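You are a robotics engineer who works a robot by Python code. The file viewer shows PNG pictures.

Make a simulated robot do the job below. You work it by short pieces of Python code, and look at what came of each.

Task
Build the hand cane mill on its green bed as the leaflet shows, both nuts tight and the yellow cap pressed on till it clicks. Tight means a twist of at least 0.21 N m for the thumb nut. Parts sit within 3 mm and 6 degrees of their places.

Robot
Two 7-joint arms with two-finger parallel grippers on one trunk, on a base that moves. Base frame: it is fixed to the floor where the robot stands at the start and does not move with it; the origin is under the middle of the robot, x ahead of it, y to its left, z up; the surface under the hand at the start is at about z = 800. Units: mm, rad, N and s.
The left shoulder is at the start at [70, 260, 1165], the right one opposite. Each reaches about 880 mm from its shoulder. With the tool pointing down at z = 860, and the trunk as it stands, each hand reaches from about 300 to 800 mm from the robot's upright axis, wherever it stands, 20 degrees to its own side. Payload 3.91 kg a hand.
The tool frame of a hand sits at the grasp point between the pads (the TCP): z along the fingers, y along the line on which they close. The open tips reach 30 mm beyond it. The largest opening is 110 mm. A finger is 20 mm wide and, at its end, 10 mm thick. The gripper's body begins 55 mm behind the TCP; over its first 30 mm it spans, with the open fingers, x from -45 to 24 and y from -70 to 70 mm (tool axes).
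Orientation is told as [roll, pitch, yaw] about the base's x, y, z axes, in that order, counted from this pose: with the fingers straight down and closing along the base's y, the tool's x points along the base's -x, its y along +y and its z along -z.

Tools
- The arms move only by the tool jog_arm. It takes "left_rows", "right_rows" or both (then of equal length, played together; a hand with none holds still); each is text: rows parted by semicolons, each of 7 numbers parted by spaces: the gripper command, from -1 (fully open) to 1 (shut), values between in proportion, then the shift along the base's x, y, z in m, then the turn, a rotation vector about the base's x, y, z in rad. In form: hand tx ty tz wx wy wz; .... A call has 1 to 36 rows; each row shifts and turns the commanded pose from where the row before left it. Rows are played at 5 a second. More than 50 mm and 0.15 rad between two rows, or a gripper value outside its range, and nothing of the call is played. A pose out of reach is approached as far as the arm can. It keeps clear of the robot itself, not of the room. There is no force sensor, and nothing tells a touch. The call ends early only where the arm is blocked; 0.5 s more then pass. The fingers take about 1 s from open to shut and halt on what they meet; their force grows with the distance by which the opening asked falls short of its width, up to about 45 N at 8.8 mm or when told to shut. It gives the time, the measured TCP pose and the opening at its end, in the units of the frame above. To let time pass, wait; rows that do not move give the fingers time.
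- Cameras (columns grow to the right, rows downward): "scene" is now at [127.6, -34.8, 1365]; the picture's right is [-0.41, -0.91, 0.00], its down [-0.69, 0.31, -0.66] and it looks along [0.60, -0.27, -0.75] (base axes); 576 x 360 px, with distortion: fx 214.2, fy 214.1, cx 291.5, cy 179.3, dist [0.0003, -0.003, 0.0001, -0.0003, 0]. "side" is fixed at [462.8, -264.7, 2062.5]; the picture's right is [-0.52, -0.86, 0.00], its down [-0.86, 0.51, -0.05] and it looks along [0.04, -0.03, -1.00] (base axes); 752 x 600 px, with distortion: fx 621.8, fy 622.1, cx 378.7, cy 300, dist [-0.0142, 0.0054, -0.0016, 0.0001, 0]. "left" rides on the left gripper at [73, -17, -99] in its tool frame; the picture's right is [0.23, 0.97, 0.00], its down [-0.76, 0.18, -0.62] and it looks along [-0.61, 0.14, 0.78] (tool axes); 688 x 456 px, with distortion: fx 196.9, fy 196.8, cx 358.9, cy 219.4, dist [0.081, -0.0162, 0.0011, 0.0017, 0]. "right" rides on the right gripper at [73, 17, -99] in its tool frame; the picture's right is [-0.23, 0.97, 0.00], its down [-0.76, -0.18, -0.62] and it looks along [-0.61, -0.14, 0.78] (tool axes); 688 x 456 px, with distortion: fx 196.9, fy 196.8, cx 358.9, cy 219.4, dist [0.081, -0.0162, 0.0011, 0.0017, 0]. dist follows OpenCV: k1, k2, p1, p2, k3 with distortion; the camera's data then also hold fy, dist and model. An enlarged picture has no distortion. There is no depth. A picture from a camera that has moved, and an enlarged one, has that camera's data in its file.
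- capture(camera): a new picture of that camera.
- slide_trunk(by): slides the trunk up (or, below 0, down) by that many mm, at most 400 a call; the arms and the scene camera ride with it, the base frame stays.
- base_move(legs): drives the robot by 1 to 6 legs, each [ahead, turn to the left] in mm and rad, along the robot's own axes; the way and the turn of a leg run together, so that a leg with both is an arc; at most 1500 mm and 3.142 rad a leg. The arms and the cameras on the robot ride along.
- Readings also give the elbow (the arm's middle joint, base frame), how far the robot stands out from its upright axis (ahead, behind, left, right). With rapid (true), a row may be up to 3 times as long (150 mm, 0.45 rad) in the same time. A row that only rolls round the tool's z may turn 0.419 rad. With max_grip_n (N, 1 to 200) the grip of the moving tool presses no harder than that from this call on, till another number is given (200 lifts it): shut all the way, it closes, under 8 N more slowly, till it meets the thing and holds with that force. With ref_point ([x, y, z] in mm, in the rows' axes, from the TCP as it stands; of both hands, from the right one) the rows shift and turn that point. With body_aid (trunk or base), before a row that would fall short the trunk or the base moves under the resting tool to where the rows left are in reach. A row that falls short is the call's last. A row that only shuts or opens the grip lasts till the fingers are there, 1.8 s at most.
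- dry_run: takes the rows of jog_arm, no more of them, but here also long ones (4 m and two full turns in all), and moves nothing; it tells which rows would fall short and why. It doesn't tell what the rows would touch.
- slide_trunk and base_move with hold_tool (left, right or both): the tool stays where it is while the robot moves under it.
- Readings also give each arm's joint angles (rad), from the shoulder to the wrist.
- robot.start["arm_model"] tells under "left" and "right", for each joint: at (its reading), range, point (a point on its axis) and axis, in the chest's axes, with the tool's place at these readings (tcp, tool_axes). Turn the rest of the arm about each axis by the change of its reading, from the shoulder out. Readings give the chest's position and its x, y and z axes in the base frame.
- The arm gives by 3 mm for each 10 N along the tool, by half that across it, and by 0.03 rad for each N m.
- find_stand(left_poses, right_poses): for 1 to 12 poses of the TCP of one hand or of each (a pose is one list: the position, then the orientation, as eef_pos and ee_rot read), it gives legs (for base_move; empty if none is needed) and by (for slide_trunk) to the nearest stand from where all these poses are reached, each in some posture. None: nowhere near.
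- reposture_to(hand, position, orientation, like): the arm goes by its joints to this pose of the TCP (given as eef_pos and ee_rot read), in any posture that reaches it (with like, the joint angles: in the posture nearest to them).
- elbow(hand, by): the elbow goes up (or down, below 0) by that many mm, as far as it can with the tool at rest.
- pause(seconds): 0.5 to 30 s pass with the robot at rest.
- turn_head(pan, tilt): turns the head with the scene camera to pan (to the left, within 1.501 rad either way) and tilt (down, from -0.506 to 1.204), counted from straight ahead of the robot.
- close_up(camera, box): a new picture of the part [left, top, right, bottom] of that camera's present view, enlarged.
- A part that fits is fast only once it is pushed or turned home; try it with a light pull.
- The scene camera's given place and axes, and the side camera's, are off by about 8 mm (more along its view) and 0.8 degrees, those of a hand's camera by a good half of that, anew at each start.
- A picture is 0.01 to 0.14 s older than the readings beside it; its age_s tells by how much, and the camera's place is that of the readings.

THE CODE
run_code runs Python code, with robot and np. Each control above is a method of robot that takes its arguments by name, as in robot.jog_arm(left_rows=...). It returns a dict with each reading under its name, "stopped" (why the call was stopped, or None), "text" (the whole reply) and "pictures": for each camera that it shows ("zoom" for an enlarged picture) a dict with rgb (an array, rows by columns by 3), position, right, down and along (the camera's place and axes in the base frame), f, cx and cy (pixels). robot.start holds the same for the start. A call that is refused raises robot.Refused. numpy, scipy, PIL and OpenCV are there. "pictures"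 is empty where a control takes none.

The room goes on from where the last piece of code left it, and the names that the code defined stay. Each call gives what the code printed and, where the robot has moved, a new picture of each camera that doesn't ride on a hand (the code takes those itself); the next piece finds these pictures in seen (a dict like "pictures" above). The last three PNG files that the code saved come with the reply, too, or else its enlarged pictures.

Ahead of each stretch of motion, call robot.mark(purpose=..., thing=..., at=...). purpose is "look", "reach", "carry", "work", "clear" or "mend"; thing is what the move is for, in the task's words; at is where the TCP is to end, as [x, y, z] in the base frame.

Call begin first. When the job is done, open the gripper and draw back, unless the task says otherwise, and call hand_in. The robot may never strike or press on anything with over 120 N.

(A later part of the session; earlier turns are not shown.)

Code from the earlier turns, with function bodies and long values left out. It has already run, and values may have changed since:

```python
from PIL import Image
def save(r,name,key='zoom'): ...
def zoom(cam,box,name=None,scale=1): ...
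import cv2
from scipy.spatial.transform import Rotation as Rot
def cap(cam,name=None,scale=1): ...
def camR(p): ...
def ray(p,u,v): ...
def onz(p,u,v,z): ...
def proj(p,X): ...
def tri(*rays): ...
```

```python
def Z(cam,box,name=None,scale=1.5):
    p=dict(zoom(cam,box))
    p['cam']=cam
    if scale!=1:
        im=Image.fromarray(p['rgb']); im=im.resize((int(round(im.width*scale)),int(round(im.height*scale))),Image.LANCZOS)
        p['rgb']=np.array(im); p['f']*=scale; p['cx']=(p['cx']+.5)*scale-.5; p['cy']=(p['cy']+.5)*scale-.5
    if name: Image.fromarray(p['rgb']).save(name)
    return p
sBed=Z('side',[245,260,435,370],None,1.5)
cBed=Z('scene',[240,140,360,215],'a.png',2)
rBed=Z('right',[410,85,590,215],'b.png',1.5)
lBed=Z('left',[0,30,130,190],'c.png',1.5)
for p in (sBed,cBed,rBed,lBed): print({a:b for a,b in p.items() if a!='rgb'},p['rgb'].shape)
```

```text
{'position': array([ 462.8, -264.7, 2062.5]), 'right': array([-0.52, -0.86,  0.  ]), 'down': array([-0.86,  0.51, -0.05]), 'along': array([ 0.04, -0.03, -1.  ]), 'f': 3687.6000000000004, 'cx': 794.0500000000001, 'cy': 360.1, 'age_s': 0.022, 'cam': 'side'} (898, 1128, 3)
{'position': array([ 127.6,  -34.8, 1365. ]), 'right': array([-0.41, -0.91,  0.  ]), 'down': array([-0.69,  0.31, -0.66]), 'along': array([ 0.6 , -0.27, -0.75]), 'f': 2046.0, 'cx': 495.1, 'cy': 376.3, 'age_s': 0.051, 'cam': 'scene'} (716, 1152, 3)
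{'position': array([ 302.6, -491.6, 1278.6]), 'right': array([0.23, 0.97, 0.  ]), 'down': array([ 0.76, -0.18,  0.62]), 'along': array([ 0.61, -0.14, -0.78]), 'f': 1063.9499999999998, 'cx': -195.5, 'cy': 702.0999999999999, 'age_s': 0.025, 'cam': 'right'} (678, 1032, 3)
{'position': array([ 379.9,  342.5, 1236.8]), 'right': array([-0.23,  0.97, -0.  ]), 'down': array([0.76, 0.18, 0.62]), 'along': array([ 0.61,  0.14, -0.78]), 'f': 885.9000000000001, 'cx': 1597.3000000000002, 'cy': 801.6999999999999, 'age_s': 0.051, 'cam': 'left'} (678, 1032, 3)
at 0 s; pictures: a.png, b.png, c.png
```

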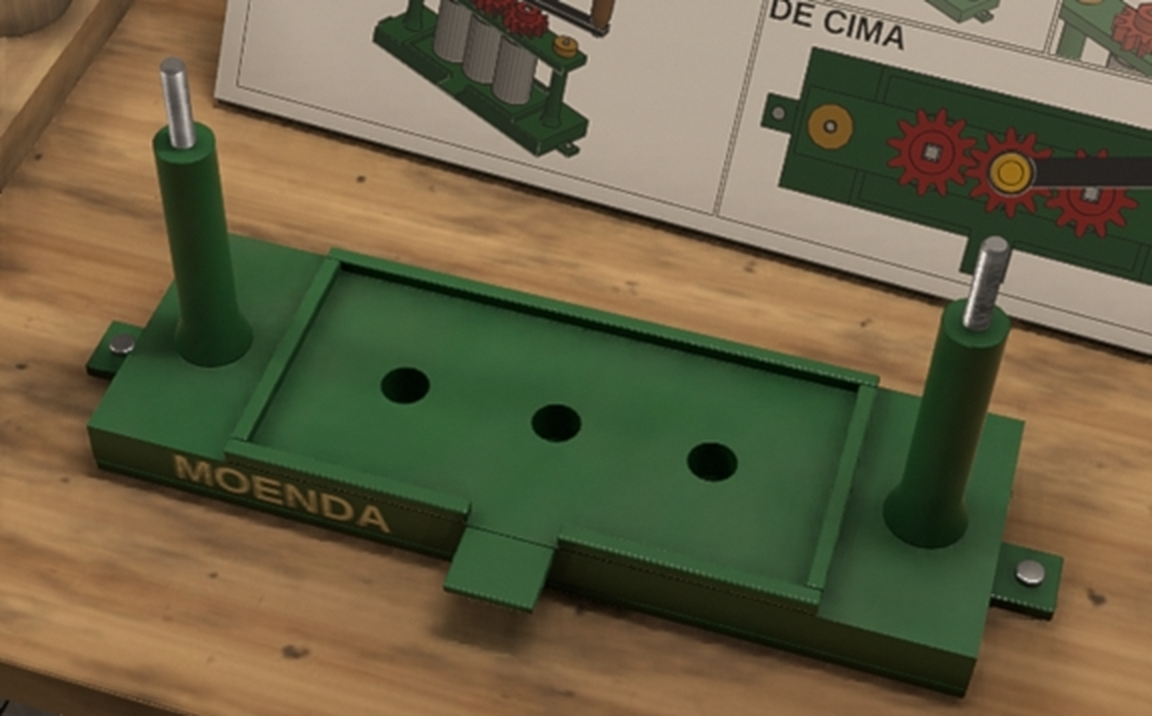

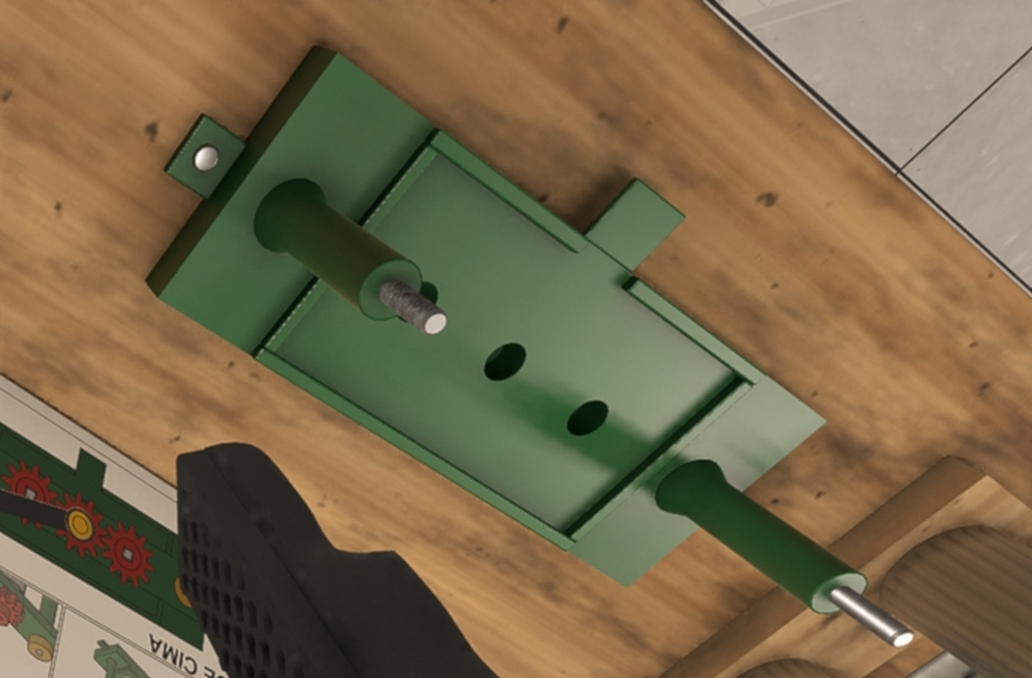

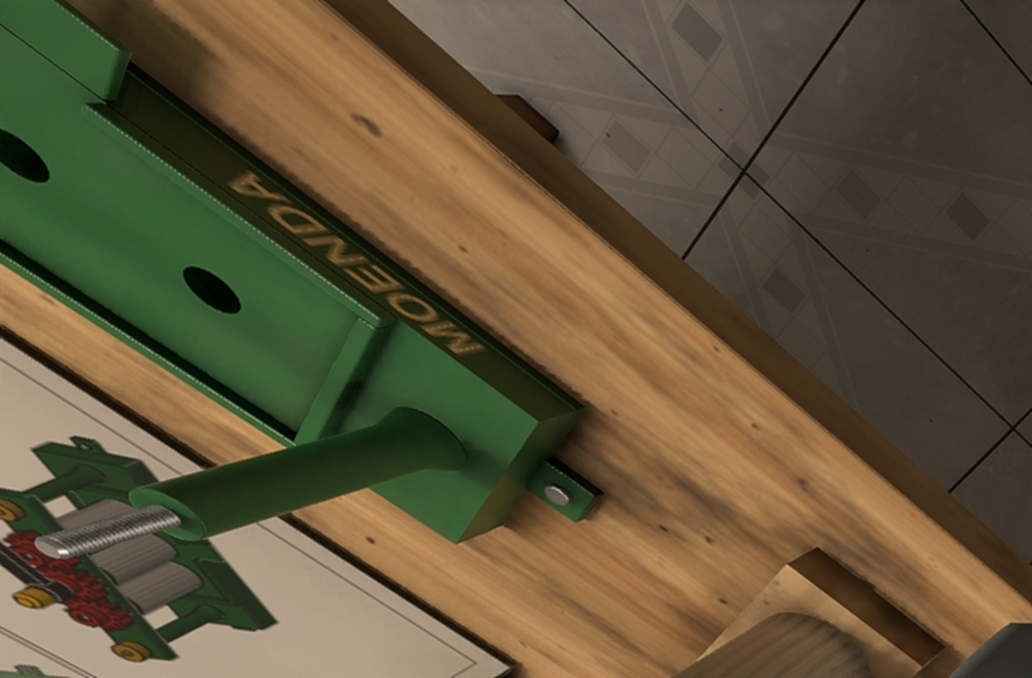

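```python
obs={
'h1':[(sBed,403,426),(cBed,405,385),(rBed,587.5,417.5),(lBed,212,290)],
'h2':[(sBed,562,457),(cBed,556,422.5),(rBed,505,361.5)],
'h3':[(sBed,720,488),(cBed,712.5,461.5)],
'sL':[(sBed,131,363),(cBed,172.5,65),(rBed,904,639),(lBed,52,546)],
'sR':[(sBed,946,523),(cBed,995,244),(rBed,435,323)],
'cFL':[(sBed,93,517),(cBed,88,426),(rBed,826,421),(lBed,540,421)],
'cBL':[(sBed,152,226),(rBed,628,586),(lBed,457,543)],
'cBR':[(sBed,1029,397),(cBed,1024,421),(rBed,159,297)],
'cFR':[(sBed,974,689),(cBed,976,657),(rBed,336,53)],
'rvL':[(sBed,94,366),(cBed,121,343),(lBed,556,494)],
'rvR':[(sBed,1033,550),(cBed,1030,571),(rBed,205,158)],
'spL':[(sBed,476,667),(cBed,444,587),(rBed,686,215),(lBed,129,50)],
'spR':[(sBed,561,684),(cBed,532,606),(rBed,637,178)],
'knot':[(sBed,343,712),(cBed,294,652),(rBed,768,199),(lBed,367,125)],
'knot2':[(sBed,1099,555),(cBed,1096,597),(rBed,151,130)],
'bFL':[(cBed,99,468),(lBed,584,407)],
'bFR':[(cBed,964,696),(rBed,318,45)],
}
for k,o in obs.items():
    X,e=tri(*[ray(*a) for a in o]); print(k,X,np.array(e))
```

```text
h1 [ 567.19 -188.32  828.33] [15.09  8.58  9.45  0.79]
h2 [ 531.24 -228.57  827.97] [15.12  9.2   9.82]
h3 [ 486.14 -262.3   842.37] [10.43 10.43]
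sL [ 614.84 -135.75  951.99] [13.81  7.82  8.07  2.44]
sR [ 447.12 -322.41  953.94] [14.93  9.57 10.73]
cFL [594.7  -83.43 827.74] [14.61  7.75  8.51  1.66]
cBL [ 668.59 -146.79  829.1 ] [11.54 10.47  4.08]
cBR [ 466.43 -373.21  831.77] [15.43  9.88 11.8 ]
cFR [ 393.75 -307.26  826.65] [15.59 10.22 11.47]
rvL [ 633.97 -103.39  820.16] [ 9.88 10.48  0.77]
rvR [ 422.15 -349.45  813.53] [16.03 10.26 12.09]
spL [ 485.89 -167.31  824.95] [14.62  9.31  9.06  0.53]
spR [ 466.84 -189.29  825.  ] [15.22  9.62  9.3 ]
knot [ 496.72 -119.32  803.14] [15.18  8.37  9.22  1.96]
knot2 [ 408.73 -368.12  805.79] [15.89 10.35 12.34]
bFL [596.76 -91.68 798.89] [1.13 1.13]
bFR [ 395.99 -315.55  803.33] [7.23 7.23]
at 0 s; pictures: none, as the robot has not moved
```

```python
from scipy.optimize import least_squares
CORR={c:np.zeros(6) for c in ('side','scene','left','right')}
def pose(p,corr=None,extra=None):
    if 'Rfix' in p and corr is None: return p['Rfix'],p['Pfix']
    d=CORR[p['cam']] if corr is None else corr
    if '_R' not in p: p['_R']=camR(p)
    R0=p['_R']; R=R0@Rot.from_rotvec(d[:3]).as_matrix(); P=np.array(p['position'],float)+R0@d[3:]
    if extra is not None:
        R=Rot.from_rotvec(extra[:3]).as_matrix()@R; P=P+extra[3:]
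    return R,P
def hasd(p): return p.get('dist') is not None
def norm_uv(p,uv):
    uv=np.atleast_2d(np.array(uv,float))
    if hasd(p):
        K=np.array([[p['f'],0,p['cx']],[0,p.get('fy',p['f']),p['cy']],[0,0,1]])
        return cv2.undistortPointsIter(uv[:,None,:],K,np.array(p['dist'],float),None,None,(3,100,1e-10))[:,0]
    return np.c_[(uv[:,0]-p['cx'])/p['f'],(uv[:,1]-p['cy'])/p['f']]
def ray(p,u,v):
    R,P=pose(p); xy=norm_uv(p,[u,v])[0]; d=R@np.array([xy[0],xy[1],1.]); return P,d/np.linalg.norm(d)
def proj(p,X,RP=None):
    R,P=pose(p) if RP is None else RP
    c=(np.atleast_2d(np.array(X,float))-P)@R
    zz=np.where(c[:,2]>1e-3,c[:,2],1e-3)
    x=c[:,0]/zz;y=c[:,1]/zz
    if hasd(p):
        k1,k2,p1,p2,k3=p['dist']; r2=x*x+y*y; g=1+k1*r2+k2*r2*r2+k3*r2**3
        x2,y2=x*g+2*p1*x*y+p2*(r2+2*x*x), y*g+p1*(r2+2*y*y)+2*p2*x*y
        bad=r2>5.0; x=np.where(bad,1e3,x2); y=np.where(bad,1e3,y2)
    return np.c_[x*p['f']+p['cx'],y*p.get('fy',p['f'])+p['cy']]
def onz(p,u,v,z):
    o,d=ray(p,u,v); return o+d*(z-o[2])/d[2]
def ortho(p,z,x0,x1,y0,y1,res):
    # picture: up = +x, left = +y
    xs=np.arange(x1,x0,-res); ys=np.arange(y1,y0,-res)
    X,Y=np.meshgrid(xs,ys,indexing='ij')
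    uv=proj(p,np.c_[X.ravel(),Y.ravel(),np.full(X.size,z)]).reshape(*X.shape,2).astype(np.float32)
    im=cv2.remap(p['rgb'],uv[...,0],uv[...,1],cv2.INTER_LINEAR)
    h,w=p['rgb'].shape[:2]
    m=(uv[...,0]>1)&(uv[...,0]<w-2)&(uv[...,1]>1)&(uv[...,1]<h-2)
    return im,m
def cap(cam,name=None,scale=1):
    r=robot.capture(camera=cam); p=dict(r['pictures'][cam]); p['cam']=cam
    if name:
        im=Image.fromarray(p['rgb'])
        if scale!=1: im=im.resize((int(im.width*scale),int(im.height*scale)),Image.LANCZOS)
        im.save(name)
    return p
# tiles of each camera over the table
def tiles(cam,x0,y0,x1,y1,nx,ny):
    out=[]
    for i in range(nx):
        for j in range(ny):
            w=(x1-x0)/nx;h=(y1-y0)/ny
            out.append(Z(cam,[int(x0+i*w),int(y0+j*h),int(np.ceil(x0+(i+1)*w)),int(np.ceil(y0+(j+1)*h))],None,1))
    return out
T0={'side':tiles('side',130,20,590,430,4,4),'scene':tiles('scene',165,85,435,275,3,3),'right':tiles('right',260,0,660,280,3,3),'left':tiles('left',0,0,250,300,2,3)}
def mosaic(ts,z,x0,x1,y0,y1,res):
    out=None
    for p in ts:
        im,m=ortho(p,z,x0,x1,y0,y1,res)
        if out is None: out=np.zeros_like(im); M=np.zeros(m.shape,bool)
        w=m&~M; out[w]=im[w]; M|=m
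    return out,M
BOX=(200,1150,-850,80)
ims=[mosaic(T0[c],802,*BOX,1.0)[0] for c in T0]
Image.fromarray(np.vstack([np.hstack(ims[:2]),np.hstack(ims[2:])])).resize((1400,1430)).save('a.png')
```

```text
at 0 s; pictures: a.png
```

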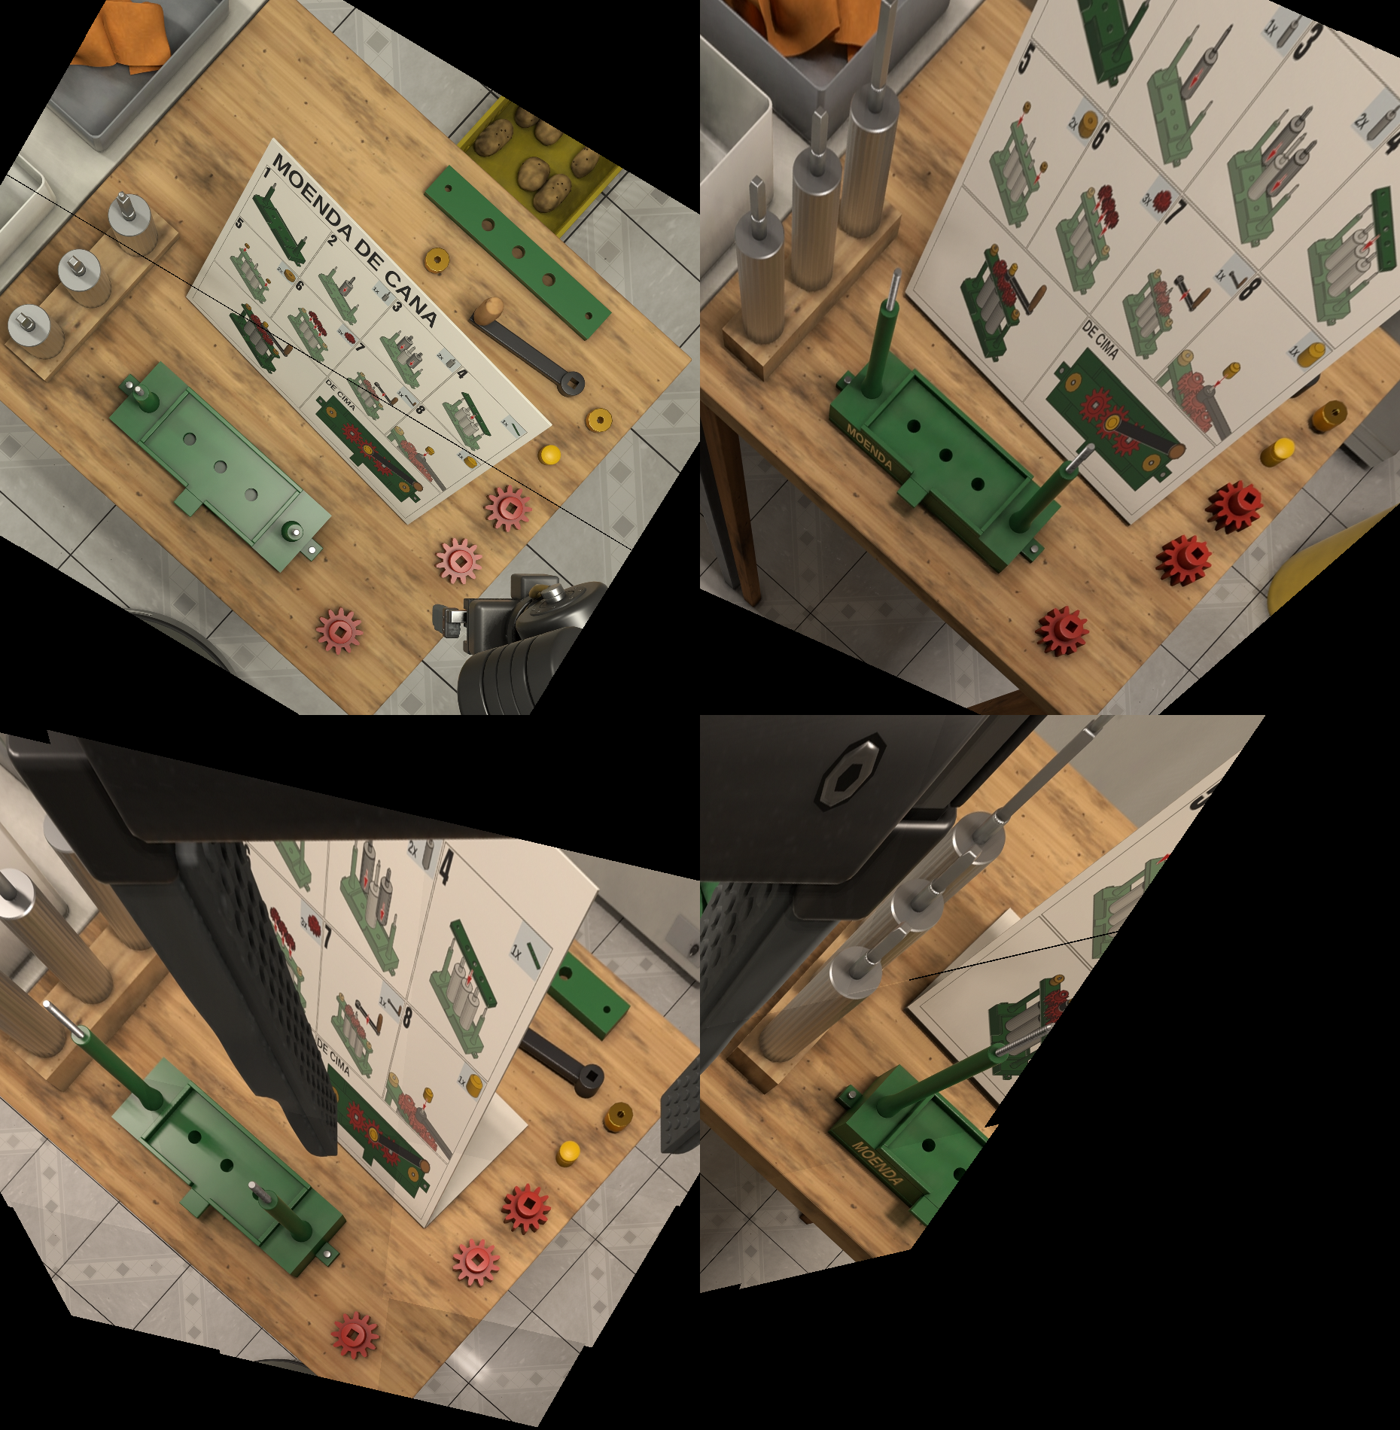

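```python
from scipy.sparse import lil_matrix
PRI={'side':np.r_[[.009]*3,6,6,10],'scene':np.r_[[.009]*3,6,6,10],'left':np.r_[[.005]*3,3,3,4],'right':np.r_[[.005]*3,3,3,4]}
def vkey(p): return (p['cam'],)+tuple(np.round(p['position'],1))+tuple(np.round(p['along'],4))
TRACKS=[]  # dict(obs=[(p,u,v,sig_rad)], kind='free'|'table', name)
ZT=[802.]; EXTRA={}
def mkobs(p,u,v,sig):
    if '_R' not in p: p['_R']=camR(p)
    return dict(cam=p['cam'],key=vkey(p),R0=p['_R'],P0=np.array(p['position'],float),xy=norm_uv(p,[u,v])[0],sig=sig)
def solveBA(tracks,verbose=True,sp=0.6,sr=0.0012,iters=8):
    cams=list(CORR); keys=sorted({o['key'] for t in tracks for o in t['obs'] if o['cam']!='side'})
    kid={k:i for i,k in enumerate(keys)}
    nc=6*len(cams)+6*len(keys)+1
    x=np.zeros(nc)
    for i,c in enumerate(cams): x[6*i:6*i+6]=CORR[c]
    for k,i in kid.items(): x[24+6*i:30+6*i]=EXTRA.get(k,np.zeros(6))
    x[-1]=ZT[0]
    pw=np.r_[np.concatenate([1/PRI[c] for c in cams]),np.tile(1/np.r_[[sr]*3,[sp]*3],len(keys)),1/20.]
    x0=np.zeros(nc); x0[-1]=800
    def getpose(o,x):
        ci=cams.index(o['cam']); d=x[6*ci:6*ci+6]
        R=o['R0']@Rot.from_rotvec(d[:3]).as_matrix(); P=o['P0']+o['R0']@d[3:]
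        if o['key'] in kid:
            e=x[24+6*kid[o['key']]:][:6]; R=Rot.from_rotvec(e[:3]).as_matrix()@R; P=P+e[3:]
        return R,P
    def sk(v): return np.array([[0,-v[2],v[1]],[v[2],0,-v[0]],[-v[1],v[0],0]])
    for t in tracks:
        rs=[]
        for o in t['obs']:
            R,P=getpose(o,x); d=R@np.r_[o['xy'],1]; rs.append((P,d/np.linalg.norm(d)))
        if t['kind']=='table':
            t['X']=np.mean([o+d*(x[-1]-o[2])/d[2] for o,d in rs],0)
        else: t['X']=tri(*rs)[0]
    for it in range(iters):
        H=np.diag(pw**2); g=pw**2*(x-x0); store=[]; cache={}; allr=[]
        for t in tracks:
            if t['kind']=='table': t['X'][2]=x[-1]
            Jc=[];Jp=[];r=[]
            for o in t['obs']:
                if o['key'] not in cache: cache[o['key']]=getpose(o,x)
                R,P=cache[o['key']]; dX=t['X']-P; c=R.T@dX
                b=np.r_[o['xy'],1]; b/=np.linalg.norm(b)
                e1=np.cross([0,1,0],b); e1/=np.linalg.norm(e1); e2=np.cross(b,e1); E=np.array([e1,e2])
                n=np.linalg.norm(c); rr=E@c/n/o['sig']; A=E/n/o['sig']
                w=1/np.sqrt(1+(rr@rr)/4) if it>1 else 1/np.sqrt(1+(rr@rr)/400)
                o['res']=np.linalg.norm(rr)*o['sig']*n
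                allr.append((o['cam'],o['res']))
                J=np.zeros((2,nc)); ci=cams.index(o['cam'])
                J[:,6*ci:6*ci+3]=A@sk(c); J[:,6*ci+3:6*ci+6]=-A@R.T@o['R0']
                if o['key'] in kid:
                    j=24+6*kid[o['key']]; J[:,j:j+3]=A@R.T@sk(dX); J[:,j+3:j+6]=-A@R.T
                JX=A@R.T
                if t['kind']=='table': J[:,-1]=JX[:,2]; JX=JX[:,:2]
                Jc.append(J*w);Jp.append(JX*w);r.append(rr*w)
            Jc=np.vstack(Jc);Jp=np.vstack(Jp);r=np.concatenate(r)
            idx=np.nonzero(np.abs(Jc).sum(0))[0]; Jc=Jc[:,idx]
            Vi=np.linalg.inv(Jp.T@Jp+1e-9*np.eye(Jp.shape[1])); W=Jc.T@Jp; gp=Jp.T@r
            H[np.ix_(idx,idx)]+=Jc.T@Jc-W@Vi@W.T; g[idx]+=Jc.T@r-W@Vi@gp; store.append((idx,Vi,W,gp))
        dx=-np.linalg.solve(H,g); x+=dx
        for t,(idx,Vi,W,gp) in zip(tracks,store):
            dp=-Vi@(gp+W.T@dx[idx]); t['X'][:len(dp)]+=dp
    for i,c in enumerate(cams): CORR[c]=x[6*i:6*i+6].copy()
    for k,i in kid.items(): EXTRA[k]=x[24+6*i:30+6*i].copy()
    ZT[0]=x[-1]
    sd=np.sqrt(np.diag(np.linalg.inv(H)))
    if verbose:
        for i,c in enumerate(cams):
            rr=[b for a,b in allr if a==c]
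            print(c,'rot mrad',CORR[c][:3]*1e3,'t',CORR[c][3:],'sd',sd[6*i:6*i+3]*1e3,sd[6*i+3:6*i+6],'n',len(rr),'med res %.2f'%(np.median(rr) if rr else 0))
        print('zt %.2f +- %.2f'%(x[-1],sd[-1]))
def pose(p):
    if '_R' not in p: p['_R']=camR(p)
    d=CORR[p['cam']]; R0=p['_R']; R=R0@Rot.from_rotvec(d[:3]).as_matrix(); P=np.array(p['position'],float)+R0@d[3:]
    e=EXTRA.get(vkey(p))
    if e is not None: R=Rot.from_rotvec(e[:3]).as_matrix()@R; P=P+e[3:]
    return R,P
MAN={}
def addman(name,lst,px=1.2):
    t=MAN.setdefault(name,dict(obs=[],kind='free',name=name))
    for p,u,v in lst: t['obs'].append(mkobs(p,u,v,px/p['f']))
for k,o in obs.items(): addman(k,o)
for k in ('knot','knot2','bFL','bFR'): MAN[k]['kind']='table'
solveBA(list(MAN.values()))
for k,t in MAN.items(): print(k,t['X'],np.array([o['res'] for o in t['obs']]))
```

```text
side rot mrad [10.49  6.92 -7.01] t [ 5.41 -4.77  0.92] sd [3.79 3.17 3.71] [3.78 4.07 5.08] n 15 med res 0.12
scene rot mrad [ 6.01 -3.32 -5.99] t [-3.23 -1.46 13.81] sd [5.03 4.2  3.21] [3.13 3.44 3.22] n 16 med res 0.13
left rot mrad [ 2.86  1.55 -6.62] t [ 0.17  2.1  -1.17] sd [4.01 4.39 3.81] [2.82 2.52 3.13] n 8 med res 0.51
right rot mrad [ 0.23 -1.73  4.83] t [ 0.37 -3.07 -1.65] sd [3.61 3.7  3.48] [2.71 2.35 2.97] n 14 med res 0.29
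zt 803.82 +- 4.38
h1 [ 572.18 -194.26  827.88] [0.07 0.09 0.33 0.2 ]
h2 [ 536.23 -234.65  827.81] [0.09 0.13 0.12]
h3 [ 500.26 -274.98  827.7 ] [0.08 0.07]
sL [ 619.33 -141.1   951.16] [0.18 0.19 0.36 0.46]
sR [ 453.05 -327.83  951.38] [0.1  0.07 0.26]
cFL [598.78 -89.72 827.24] [0.12 0.07 0.15 0.69]
cBL [ 673.   -155.55  827.56] [0.11 0.41 0.23]
cBR [ 473.71 -379.55  827.62] [0.1  0.13 0.16]
cFR [ 399.6  -313.66  826.81] [0.25 0.19 0.17]
rvL [ 644.3  -113.3   812.64] [0.14 0.21 0.59]
rvR [ 428.67 -355.77  811.61] [0.26 0.13 0.26]
spL [ 490.36 -174.2   825.77] [0.24 0.07 0.7  1.17]
spR [ 471.13 -196.17  827.59] [0.12 0.26 0.81]
knot [ 500.81 -126.1   803.84] [0.13 0.14 0.34 0.3 ]
knot2 [ 415.41 -374.58  803.84] [0.14 0.19 0.18]
bFL [599.39 -90.35 803.84] [0.1  0.55]
bFR [ 400.1  -313.82  803.84] [0.27 2.03]
at 0 s; pictures: none, as the robot has not moved
```

```python
def hp(im,s1=1.0,s2=7):
    g=np.log(im.astype(np.float32).mean(2)+10)
    return cv2.GaussianBlur(g,(0,0),s1)-cv2.GaussianBlur(g,(0,0),s2)
def woodmask(im):
    h=cv2.cvtColor(cv2.GaussianBlur(im,(0,0),1.),cv2.COLOR_RGB2HSV)
    return (h[...,0]>=7)&(h[...,0]<=24)&(h[...,1]>62)&(h[...,1]<190)&(h[...,2]>45)
RES=0.7
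def orthoset(ts,z,box=BOX,res=RES):
    im,M=mosaic(ts,z,*box,res); return im,M&woodmask(im),hp(im,1.0/res*.8,6/res)
def pickview(ts,X):
    best=None
    for p in ts:
        u,v=proj(p,X)[0]; h,w=p['rgb'].shape[:2]; m=min(u,v,w-u,h-v)
        if best is None or m>best[0]: best=(m,p,u,v)
    return best[1:]
SIDE_Z=ZT[0]
SIDE_O=orthoset(T0['side'],SIDE_Z); SIDE_RP=pose(T0['side'][0]); 
hw=int(14/RES)
sm=cv2.erode(SIDE_O[1].astype(np.uint8),np.ones((2*hw+5,2*hw+5),np.uint8))
feat=cv2.goodFeaturesToTrack(SIDE_O[2],500,0.01,int(14/RES),mask=sm,blockSize=21)[:,0].astype(int)
def o2w(i,j,z,box=BOX,res=RES): return np.array([box[1]-i*res,box[3]-j*res,z])
WOOD=[]
for j,i in feat:
    X=o2w(i,j,SIDE_Z); p,u,v=pickview(T0['side'],X)
    WOOD.append(dict(obs=[mkobs(p,u,v,0.25/1260)],kind='table',X=X,ij=(i,j)))
def matchwood(ts,search=6,thr=0.72,sig=0.35,show=None):
    z=ZT[0]; im,M,H=orthoset(ts,z); s=int(search/RES); n=0; offs=[]
    Me=cv2.erode(M.astype(np.uint8),np.ones((2*hw+3,2*hw+3),np.uint8))
    key=vkey(ts[0]); P=pose(ts[0])[1]
    for t in WOOD:
        t['obs']=[o for o in t['obs'] if o['key']!=key or o is t['obs'][0]]
        i0,j0=t['ij']; X=t['X'] if len(t['obs'])>1 else None
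        if X is None:
            o=t['obs'][0]; d=CORR['side']; R=o['R0']@Rot.from_rotvec(d[:3]).as_matrix(); Ps=o['P0']+o['R0']@d[3:]; dd=R@np.r_[o['xy'],1]; X=Ps+dd*(z-Ps[2])/dd[2]
        i=int(round((BOX[1]-X[0])/RES)); j=int(round((BOX[3]-X[1])/RES))
        if i-hw-s<0 or j-hw-s<0 or i+hw+s>=H.shape[0] or j+hw+s>=H.shape[1] or not Me[i,j]: continue
        c=cv2.matchTemplate(H[i-hw-s:i+hw+s+1,j-hw-s:j+hw+s+1],SIDE_O[2][i0-hw:i0+hw+1,j0-hw:j0+hw+1],cv2.TM_CCOEFF_NORMED)
        a,b=np.unravel_index(c.argmax(),c.shape)
        if c[a,b]<thr or a in(0,2*s) or b in(0,2*s): continue
        w=c[a-1:a+2,b-1:b+2].astype(float); gq=np.array([(w[2,1]-w[0,1])/2,(w[1,2]-w[1,0])/2])
        hxy=(w[2,2]+w[0,0]-w[0,2]-w[2,0])/4
        Hq=np.array([[w[2,1]+w[0,1]-2*w[1,1],hxy],[hxy,w[1,2]+w[1,0]-2*w[1,1]]])
        if np.linalg.eigvalsh(Hq).max()>-0.004: continue
        dq=-np.linalg.solve(Hq,gq)
        if np.abs(dq).max()>1.2: continue
        Xm=o2w(i+a-s+dq[0],j+b-s+dq[1],z); p,u,v=pickview(ts,Xm)
        t['obs'].append(mkobs(p,u,v,sig/np.linalg.norm(Xm-P))); n+=1; offs.append(Xm-X)
    if show: Image.fromarray(im).save(show)
    print(ts[0]['cam'],'matches',n,'median off',np.median(offs,0) if n else None)
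def BA(**k): solveBA(list(MAN.values())+[t for t in WOOD if len(t['obs'])>1],**k)
print(len(WOOD))
for c in ('scene','right','left'): matchwood(T0[c])
BA()
for k,t in MAN.items(): print(k,t['X'],np.array([o['res'] for o in t['obs']]))
```

```text
194
scene matches 92 median off [-0.    0.03 -0.  ]
right matches 84 median off [ 0.22 -0.39  0.  ]
left matches 37 median off [ 0.8  -0.71  0.  ]
side rot mrad [10.17  7.47 -4.54] t [ 4.18 -5.32  0.58] sd [1.67 1.51 2.74] [2.66 2.87 4.24] n 139 med res 0.05
scene rot mrad [ 4.61 -2.79 -5.18] t [-4.19 -2.8  14.73] sd [1.3  2.22 2.36] [2.16 2.13 2.72] n 108 med res 0.10
left rot mrad [ 4.08  4.27 -9.31] t [-0.7   1.34 -1.42] sd [1.77 2.13 2.46] [2.73 2.21 2.81] n 45 med res 0.08
right rot mrad [ 0.84 -3.04  7.62] t [ 1.04 -3.23 -2.26] sd [1.44 2.06 2.35] [2.64 2.16 2.72] n 98 med res 0.10
zt 803.79 +- 3.46
h1 [ 572.86 -193.91  827.93] [0.04 0.08 0.24 0.1 ]
h2 [ 536.77 -234.21  828.04] [0.12 0.13 0.19]
h3 [ 500.78 -274.49  827.93] [0.03 0.03]
sL [ 620.24 -140.89  951.04] [0.22 0.28 0.74 0.7 ]
sR [ 453.44 -327.16  951.68] [0.06 0.08 0.05]
cFL [599.65 -89.47 827.23] [0.02 0.16 0.53 0.46]
cBL [ 673.89 -155.38  827.26] [0.16 0.49 0.27]
cBR [ 473.95 -378.92  827.86] [0.17 0.08 0.41]
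cFR [ 399.94 -312.87  827.45] [0.24 0.33 0.22]
rvL [ 645.27 -113.15  812.24] [0.13 0.19 0.91]
rvR [ 428.93 -355.01  812.09] [0.14 0.15 0.43]
spL [ 491.04 -173.74  826.08] [0.23 0.1  1.   1.19]
spR [ 471.73 -195.64  828.08] [0.07 0.21 0.89]
knot [ 501.65 -125.67  803.79] [0.07 0.1  0.18 0.15]
knot2 [ 415.72 -373.87  803.79] [0.05 0.17 0.39]
bFL [600.1  -90.14 803.79] [0.04 0.22]
bFR [ 400.82 -313.37  803.79] [0.24 2.65]
at 0 s; pictures: none, as the robot has not moved
```

```python
sRo=Z('side',[140,180,280,340],None,1.5)
cRo=Z('scene',[190,95,270,190],'a.png',2)
lRo=Z('left',[45,155,205,285],'b.png',1.5)
rRo=Z('right',[500,160,670,275],'c.png',1.5)
```

```text
at 0 s; pictures: a.png, b.png, c.png
```

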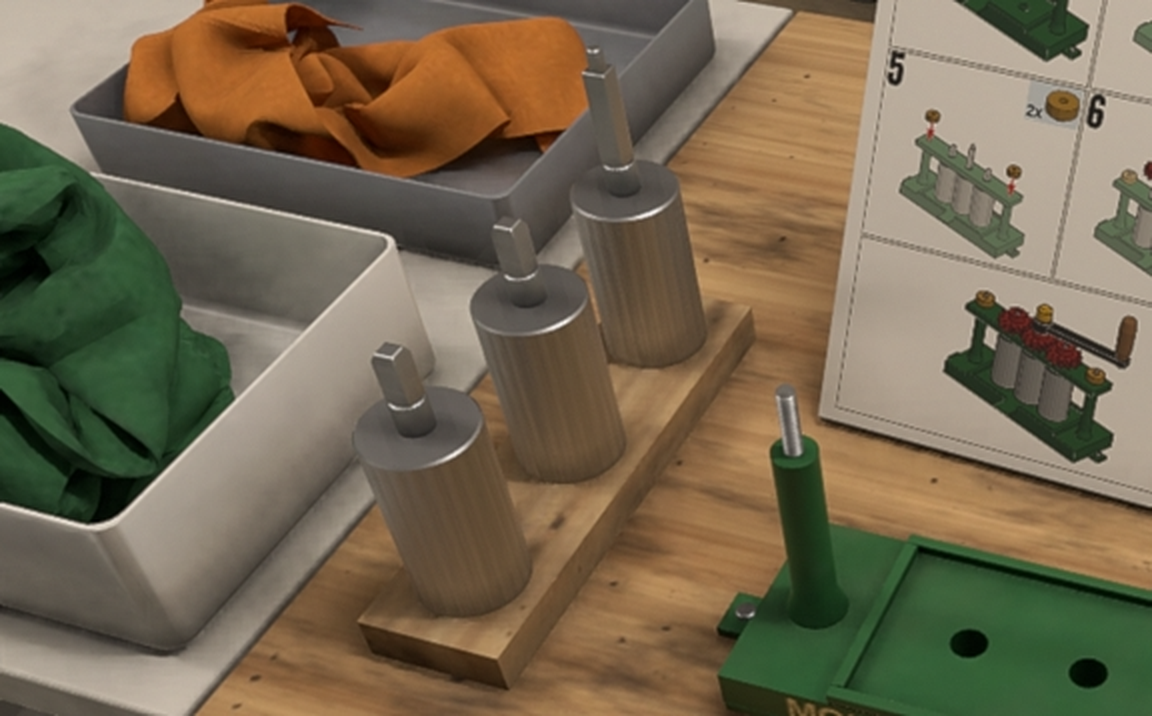

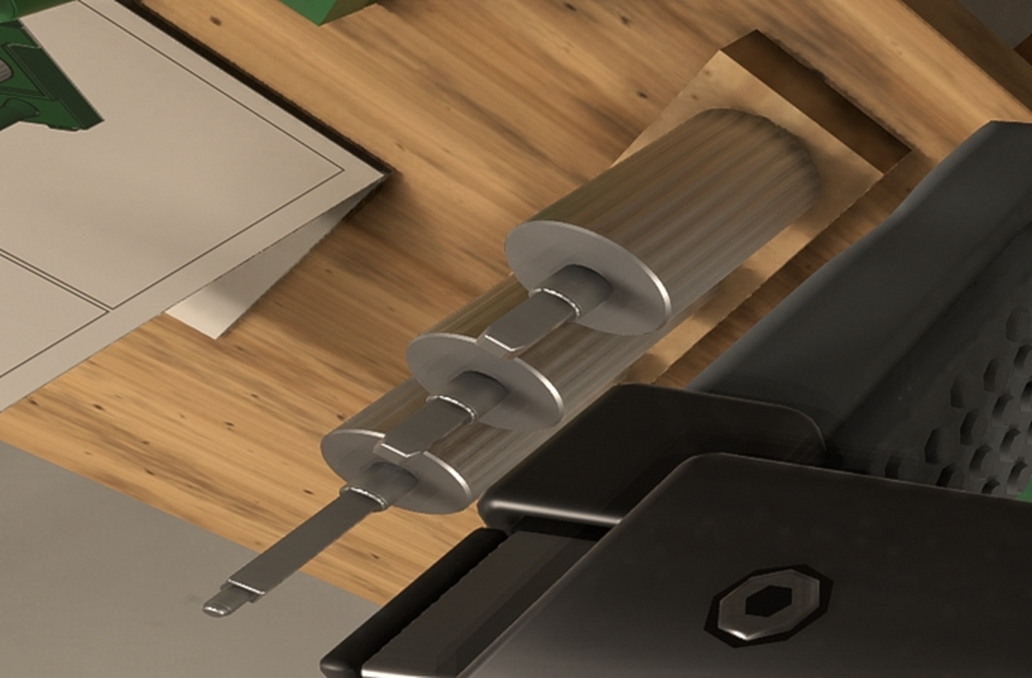

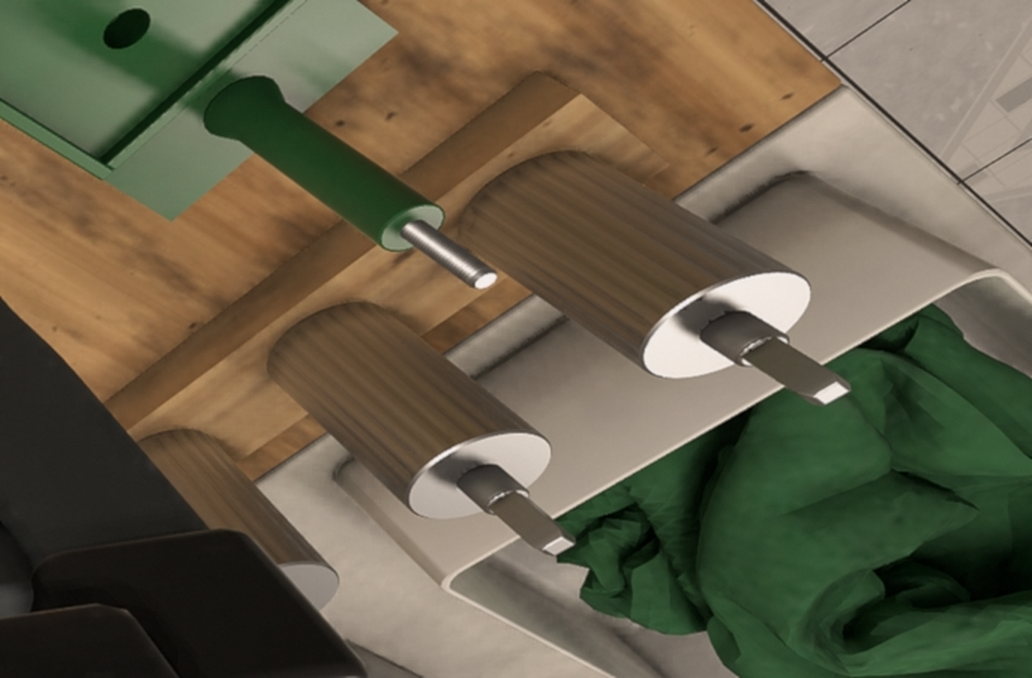

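```python
def T3(*a,name=''):
    X,e=tri(*[ray(*q) for q in a]); print(name,X,np.array(e)); return X
rA=T3((sRo,423,681),(cRo,419,427),(lRo,587,278),(rRo,726,325),name='near body top')
rAt=T3((sRo,383,673),(cRo,387,351),(lRo,497,344),(rRo,831,393),name='near shaft top')
rB=T3((sRo,481,413),(cRo,529,299),(lRo,484,380),(rRo,480,476),name='mid body top')
rBt=T3((sRo,445,397),(cRo,508,224),(lRo,393,451),(rRo,559,546),name='mid shaft top')
rC=T3((sRo,538,149),(cRo,625,191),(lRo,396,471),name='far body top')
rCt=T3((sRo,477,102),(cRo,594,49),(lRo,214,610),name='far tip')
T3((sRo,483,107),(cRo,597,70),(lRo,244,590),name='far sq top')
T3((sRo,575,824),(cRo,501,656),(lRo,720,51),(rRo,581,94),name='rack top FR')
T3((sRo,380,788),(cRo,359,621),(lRo,882,174),name='rack top FL')
T3((sRo,724,113),(cRo,751,306),name='rack top BR')
def zat(p,u,v,xy):
    o,d=ray(p,u,v); t=((np.array(xy[:2])-o[:2])@d[:2])/(d[:2]@d[:2]); X=o+t*d; return X[2],np.linalg.norm(X[:2]-xy[:2])
print('near collar top',zat(cRo,407,401,rA),zat(rRo,762,347,rA))
print('post top',zat(cBed,184,143,MAN['sL']['X']),zat(cBed,977,323,MAN['sR']['X']),zat(rBed,391,289,MAN['sR']['X']))
print('body dia',np.linalg.norm(onz(sRo,346,681,rA[2])-onz(sRo,500,681,rA[2])))
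print('collar dia',np.linalg.norm(onz(sRo,423,655,rA[2])-onz(sRo,423,704,rA[2])))
print('hole dia',np.linalg.norm(onz(sBed,537,457,828)-onz(sBed,587.5,457,828)))
S0=dict(robot.start['pictures']['side']);S0['cam']='side';C0=dict(robot.start['pictures']['scene']);C0['cam']='scene'
lTL=T3((S0,260.5,117),(C0,274.5,63.5),name='leaflet TL'); lTR=T3((S0,510,182),(C0,405.5,86),name='leaflet TR')
lBL=T3((S0,264,232.5),(C0,263,151.5),name='leaflet BL'); lBR=T3((S0,464.5,284.5),(C0,374,180),name='leaflet BR')
zt=ZT[0]
rough={'gear1':(462,368,zt+20),'gear2':(504.5,288.5,zt+20),'gear3':(514,242,zt+20),'cap':(520,199,zt+16),'nut2':(535,163,zt+14),'nut1':(391.5,129.5,zt+14),'hub':(507.5,153,zt+16),'knob':(438,136,zt+60),'plate':(433,98.5,zt+10),'tFL':(149,343,zt),'tFR':(508,414,zt),'tBR':(564,100,zt),'tBL':(216,33,zt)}
BC=MAN['h2']['X'].copy(); U=(MAN['sL']['X']-MAN['sR']['X']);U[2]=0;U/=np.linalg.norm(U); W=np.array([U[1],-U[0],0]); print('bed heading',np.degrees(np.arctan2(W[1],W[0])))
RP={}
for k,(u,v,z) in rough.items():
    X=onz(S0,u,v,z); RP[k]=X; print(k,X,'w,u',X@W,X@U)
for k,X in dict(rA=rA,rB=rB,rC=rC,BC=BC,lTL=lTL,lTR=lTR,lBL=lBL,lBR=lBR).items(): print(k,X,'w,u %.0f %.0f'%(X@W,X@U))
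```

```text
near body top [700.9   -5.67 915.48] [0.52 0.48 0.41 0.44]
near shaft top [701.67  -5.01 954.12] [0.48 0.21 0.84 0.2 ]
mid body top [767.88 -65.61 915.43] [0.78 0.12 1.11 0.6 ]
mid shaft top [768.43 -65.45 954.25] [0.25 0.37 0.5  0.49]
far body top [ 835.38 -125.84  914.6 ] [0.44 0.2  0.42]
far tip [ 835.17 -125.77  987.26] [0.34 0.24 0.32]
far sq top [ 836.01 -125.31  977.14] [0.07 0.09 0.11]
rack top FR [648.83  -5.69 825.97] [0.36 1.35 1.02 0.69]
rack top FL [694.86  46.63 825.99] [0.42 0.56 0.25]
rack top BR [ 841.7  -178.17  826.28] [0.13 0.13]
near collar top (np.float64(929.4404443751032), np.float64(0.30259622449274687)) (np.float64(929.4255535668544), np.float64(0.4632097642876788))
post top (np.float64(919.0530205012594), np.float64(0.14173582000083887)) (np.float64(919.5521612565051), np.float64(0.6380743751430397)) (np.float64(919.9363375619151), np.float64(0.3272572176275657))
body dia 50.46879888268672
collar dia 16.12770749558138
hole dia 16.89050998048981
leaflet TL [ 867.26 -295.2  1071.14] [0.5 0.5]
leaflet TR [ 569.55 -590.01 1066.96] [0.47 0.47]
leaflet BL [ 764.42 -189.14  799.73] [1.44 1.44]
leaflet BR [ 463.58 -484.03  810.03] [0.62 0.62]
bed heading -41.842847046657816
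gear1 [ 324.38 -390.79  823.79] w,u 502.3499438837179 -74.7417945250203
gear2 [ 416.16 -546.02  823.79] w,u 674.2762529436154 -129.15380815688982
gear3 [ 486.32 -611.4   823.79] w,u 770.155473577276 -131.05945680934553
cap [ 554.93 -668.87  819.79] w,u 859.6074847970492 -128.09956904754267
nut2 [ 602.63 -734.74  817.79] w,u 939.088566544319 -145.35692364073876
nut1 [ 811.2  -518.61  817.79] w,u 950.2846388022183 154.7943046389119
hub [ 648.6  -696.51  819.79] w,u 947.8285102923696 -86.2129386699419
knob [ 740.72 -581.42  863.79] w,u 939.6784422828197 60.987732057697826
plate [ 824.59 -626.06  813.79] w,u 1031.93640558741 83.67561641846838
tFL [688.21 124.36 803.79] w,u 429.740856788422 551.7407868903024
tFR [ 195.73 -424.57  803.79] w,u 429.0371466982192 -185.7264378371465
tBR [ 686.36 -861.73  803.79] w,u 1086.1746942341156 -184.09977618285544
tBL [1177.1  -311.98  803.79] w,u 1085.0303194533699 552.8140051656876
rA [700.9   -5.67 915.48] w,u 526 463
rB [767.88 -65.61 915.43] w,u 616 463
rC [ 835.38 -125.84  914.6 ] w,u 706 464
BC [ 536.77 -234.21  828.04] w,u 556 184
lTL [ 867.26 -295.2  1071.14] w,u 843 359
lTR [ 569.55 -590.01 1066.96] w,u 818 -60
lBL [ 764.42 -189.14  799.73] w,u 696 369
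lBR [ 463.58 -484.03  810.03] w,u 668 -51
at 0 s; pictures: none, as the robot has not moved
```

```python
AM=robot.start['arm_model']
def rotm(a,t):
    a=a/np.linalg.norm(a); K=np.array([[0,-a[2],a[1]],[a[2],0,-a[0]],[-a[1],a[0],0]]); return np.eye(3)+np.sin(t)*K+(1-np.cos(t))*K@K
ARM={h:{k:np.array(v,float) for k,v in AM[h].items()} for h in AM}
def fk(h,q):
    m=ARM[h]; R=np.eye(3); t=np.zeros(3); pts=[];axs=[]
    for i in range(7):
        p=R@m['point'][i]+t; a=R@m['axis'][i]; pts.append(p);axs.append(a)
        Ri=rotm(a,q[i]-m['at'][i]); R=Ri@R; t=Ri@(t-p)+p
    return np.array(pts),np.array(axs),R@m['tcp']+t,R@m['tool_axes'].T
R_DOWN=np.diag([-1.,1,-1])
def rpy2R(r): return Rot.from_euler('xyz',r).as_matrix()@R_DOWN
for h in ARM:
    P,A,t,R=fk(h,np.zeros(7)); print(h,'zero pose\n',P,'\n',A,t,'\n',R)
p=Z('side',[480,230,752,600],None,1.5); im=p['rgb'].copy()
P,A,t,R=fk('right',ARM['right']['at']); ch=np.array(robot.start['chest position'])
pts=np.vstack([P,t,t+R@[73,17,-99],t+R@[0,55,30],t+R@[0,-55,30]])+ch
for X,(u,v) in zip(pts,proj(p,pts)):
    cv2.circle(im,(int(u),int(v)),3,(255,0,0),-1); cv2.circle(im,(int(u),int(v)),int(50*p['f']/(2062-X[2])),(0,255,0),1)
Image.fromarray(im).save('a.png')
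p=Z('scene',[420,0,576,110],None,2); im=p['rgb'].copy()
for X,(u,v) in zip(pts,proj(p,pts)):
    cv2.circle(im,(int(u),int(v)),3,(255,0,0),-1)
Image.fromarray(im).save('b.png')
Z('side',[260,400,560,600],'c.png',1.3);
```

```text
left zero pose
 [[  69.9   187.8     0.1 ]
 [  69.9   260.2     0.1 ]
 [  69.93  260.22 -113.39]
 [ 100.96  260.11 -378.27]
 [  69.97  260.2  -610.3 ]
 [  70.    260.21 -687.89]
 [  70.02  260.2  -742.89]] 
 [[ 0. -1.  0.]
 [ 1.  0.  0.]
 [-0.  0.  1.]
 [ 0. -1.  0.]
 [ 1.  0.  0.]
 [ 0. -1.  0.]
 [-0.  0.  1.]] [  69.97  260.19 -877.89] 
 [[-1. -0.  0.]
 [-0.  1. -0.]
 [-0. -0. -1.]]
right zero pose
 [[  69.9  -187.7     0.1 ]
 [  69.9  -260.1     0.1 ]
 [  69.84 -260.11 -113.41]
 [ 100.92 -260.15 -378.29]
 [  69.95 -260.18 -610.31]
 [  69.98 -260.23 -687.89]
 [  69.99 -260.22 -742.89]] 
 [[ 0. -1.  0.]
 [-1. -0. -0.]
 [ 0. -0. -1.]
 [ 0. -1.  0.]
 [-1. -0. -0.]
 [ 0. -1.  0.]
 [ 0. -0. -1.]] [  69.97 -260.24 -877.89] 
 [[-1. -0.  0.]
 [-0.  1. -0.]
 [-0. -0. -1.]]
at 0 s; pictures: a.png, b.png, c.png
```

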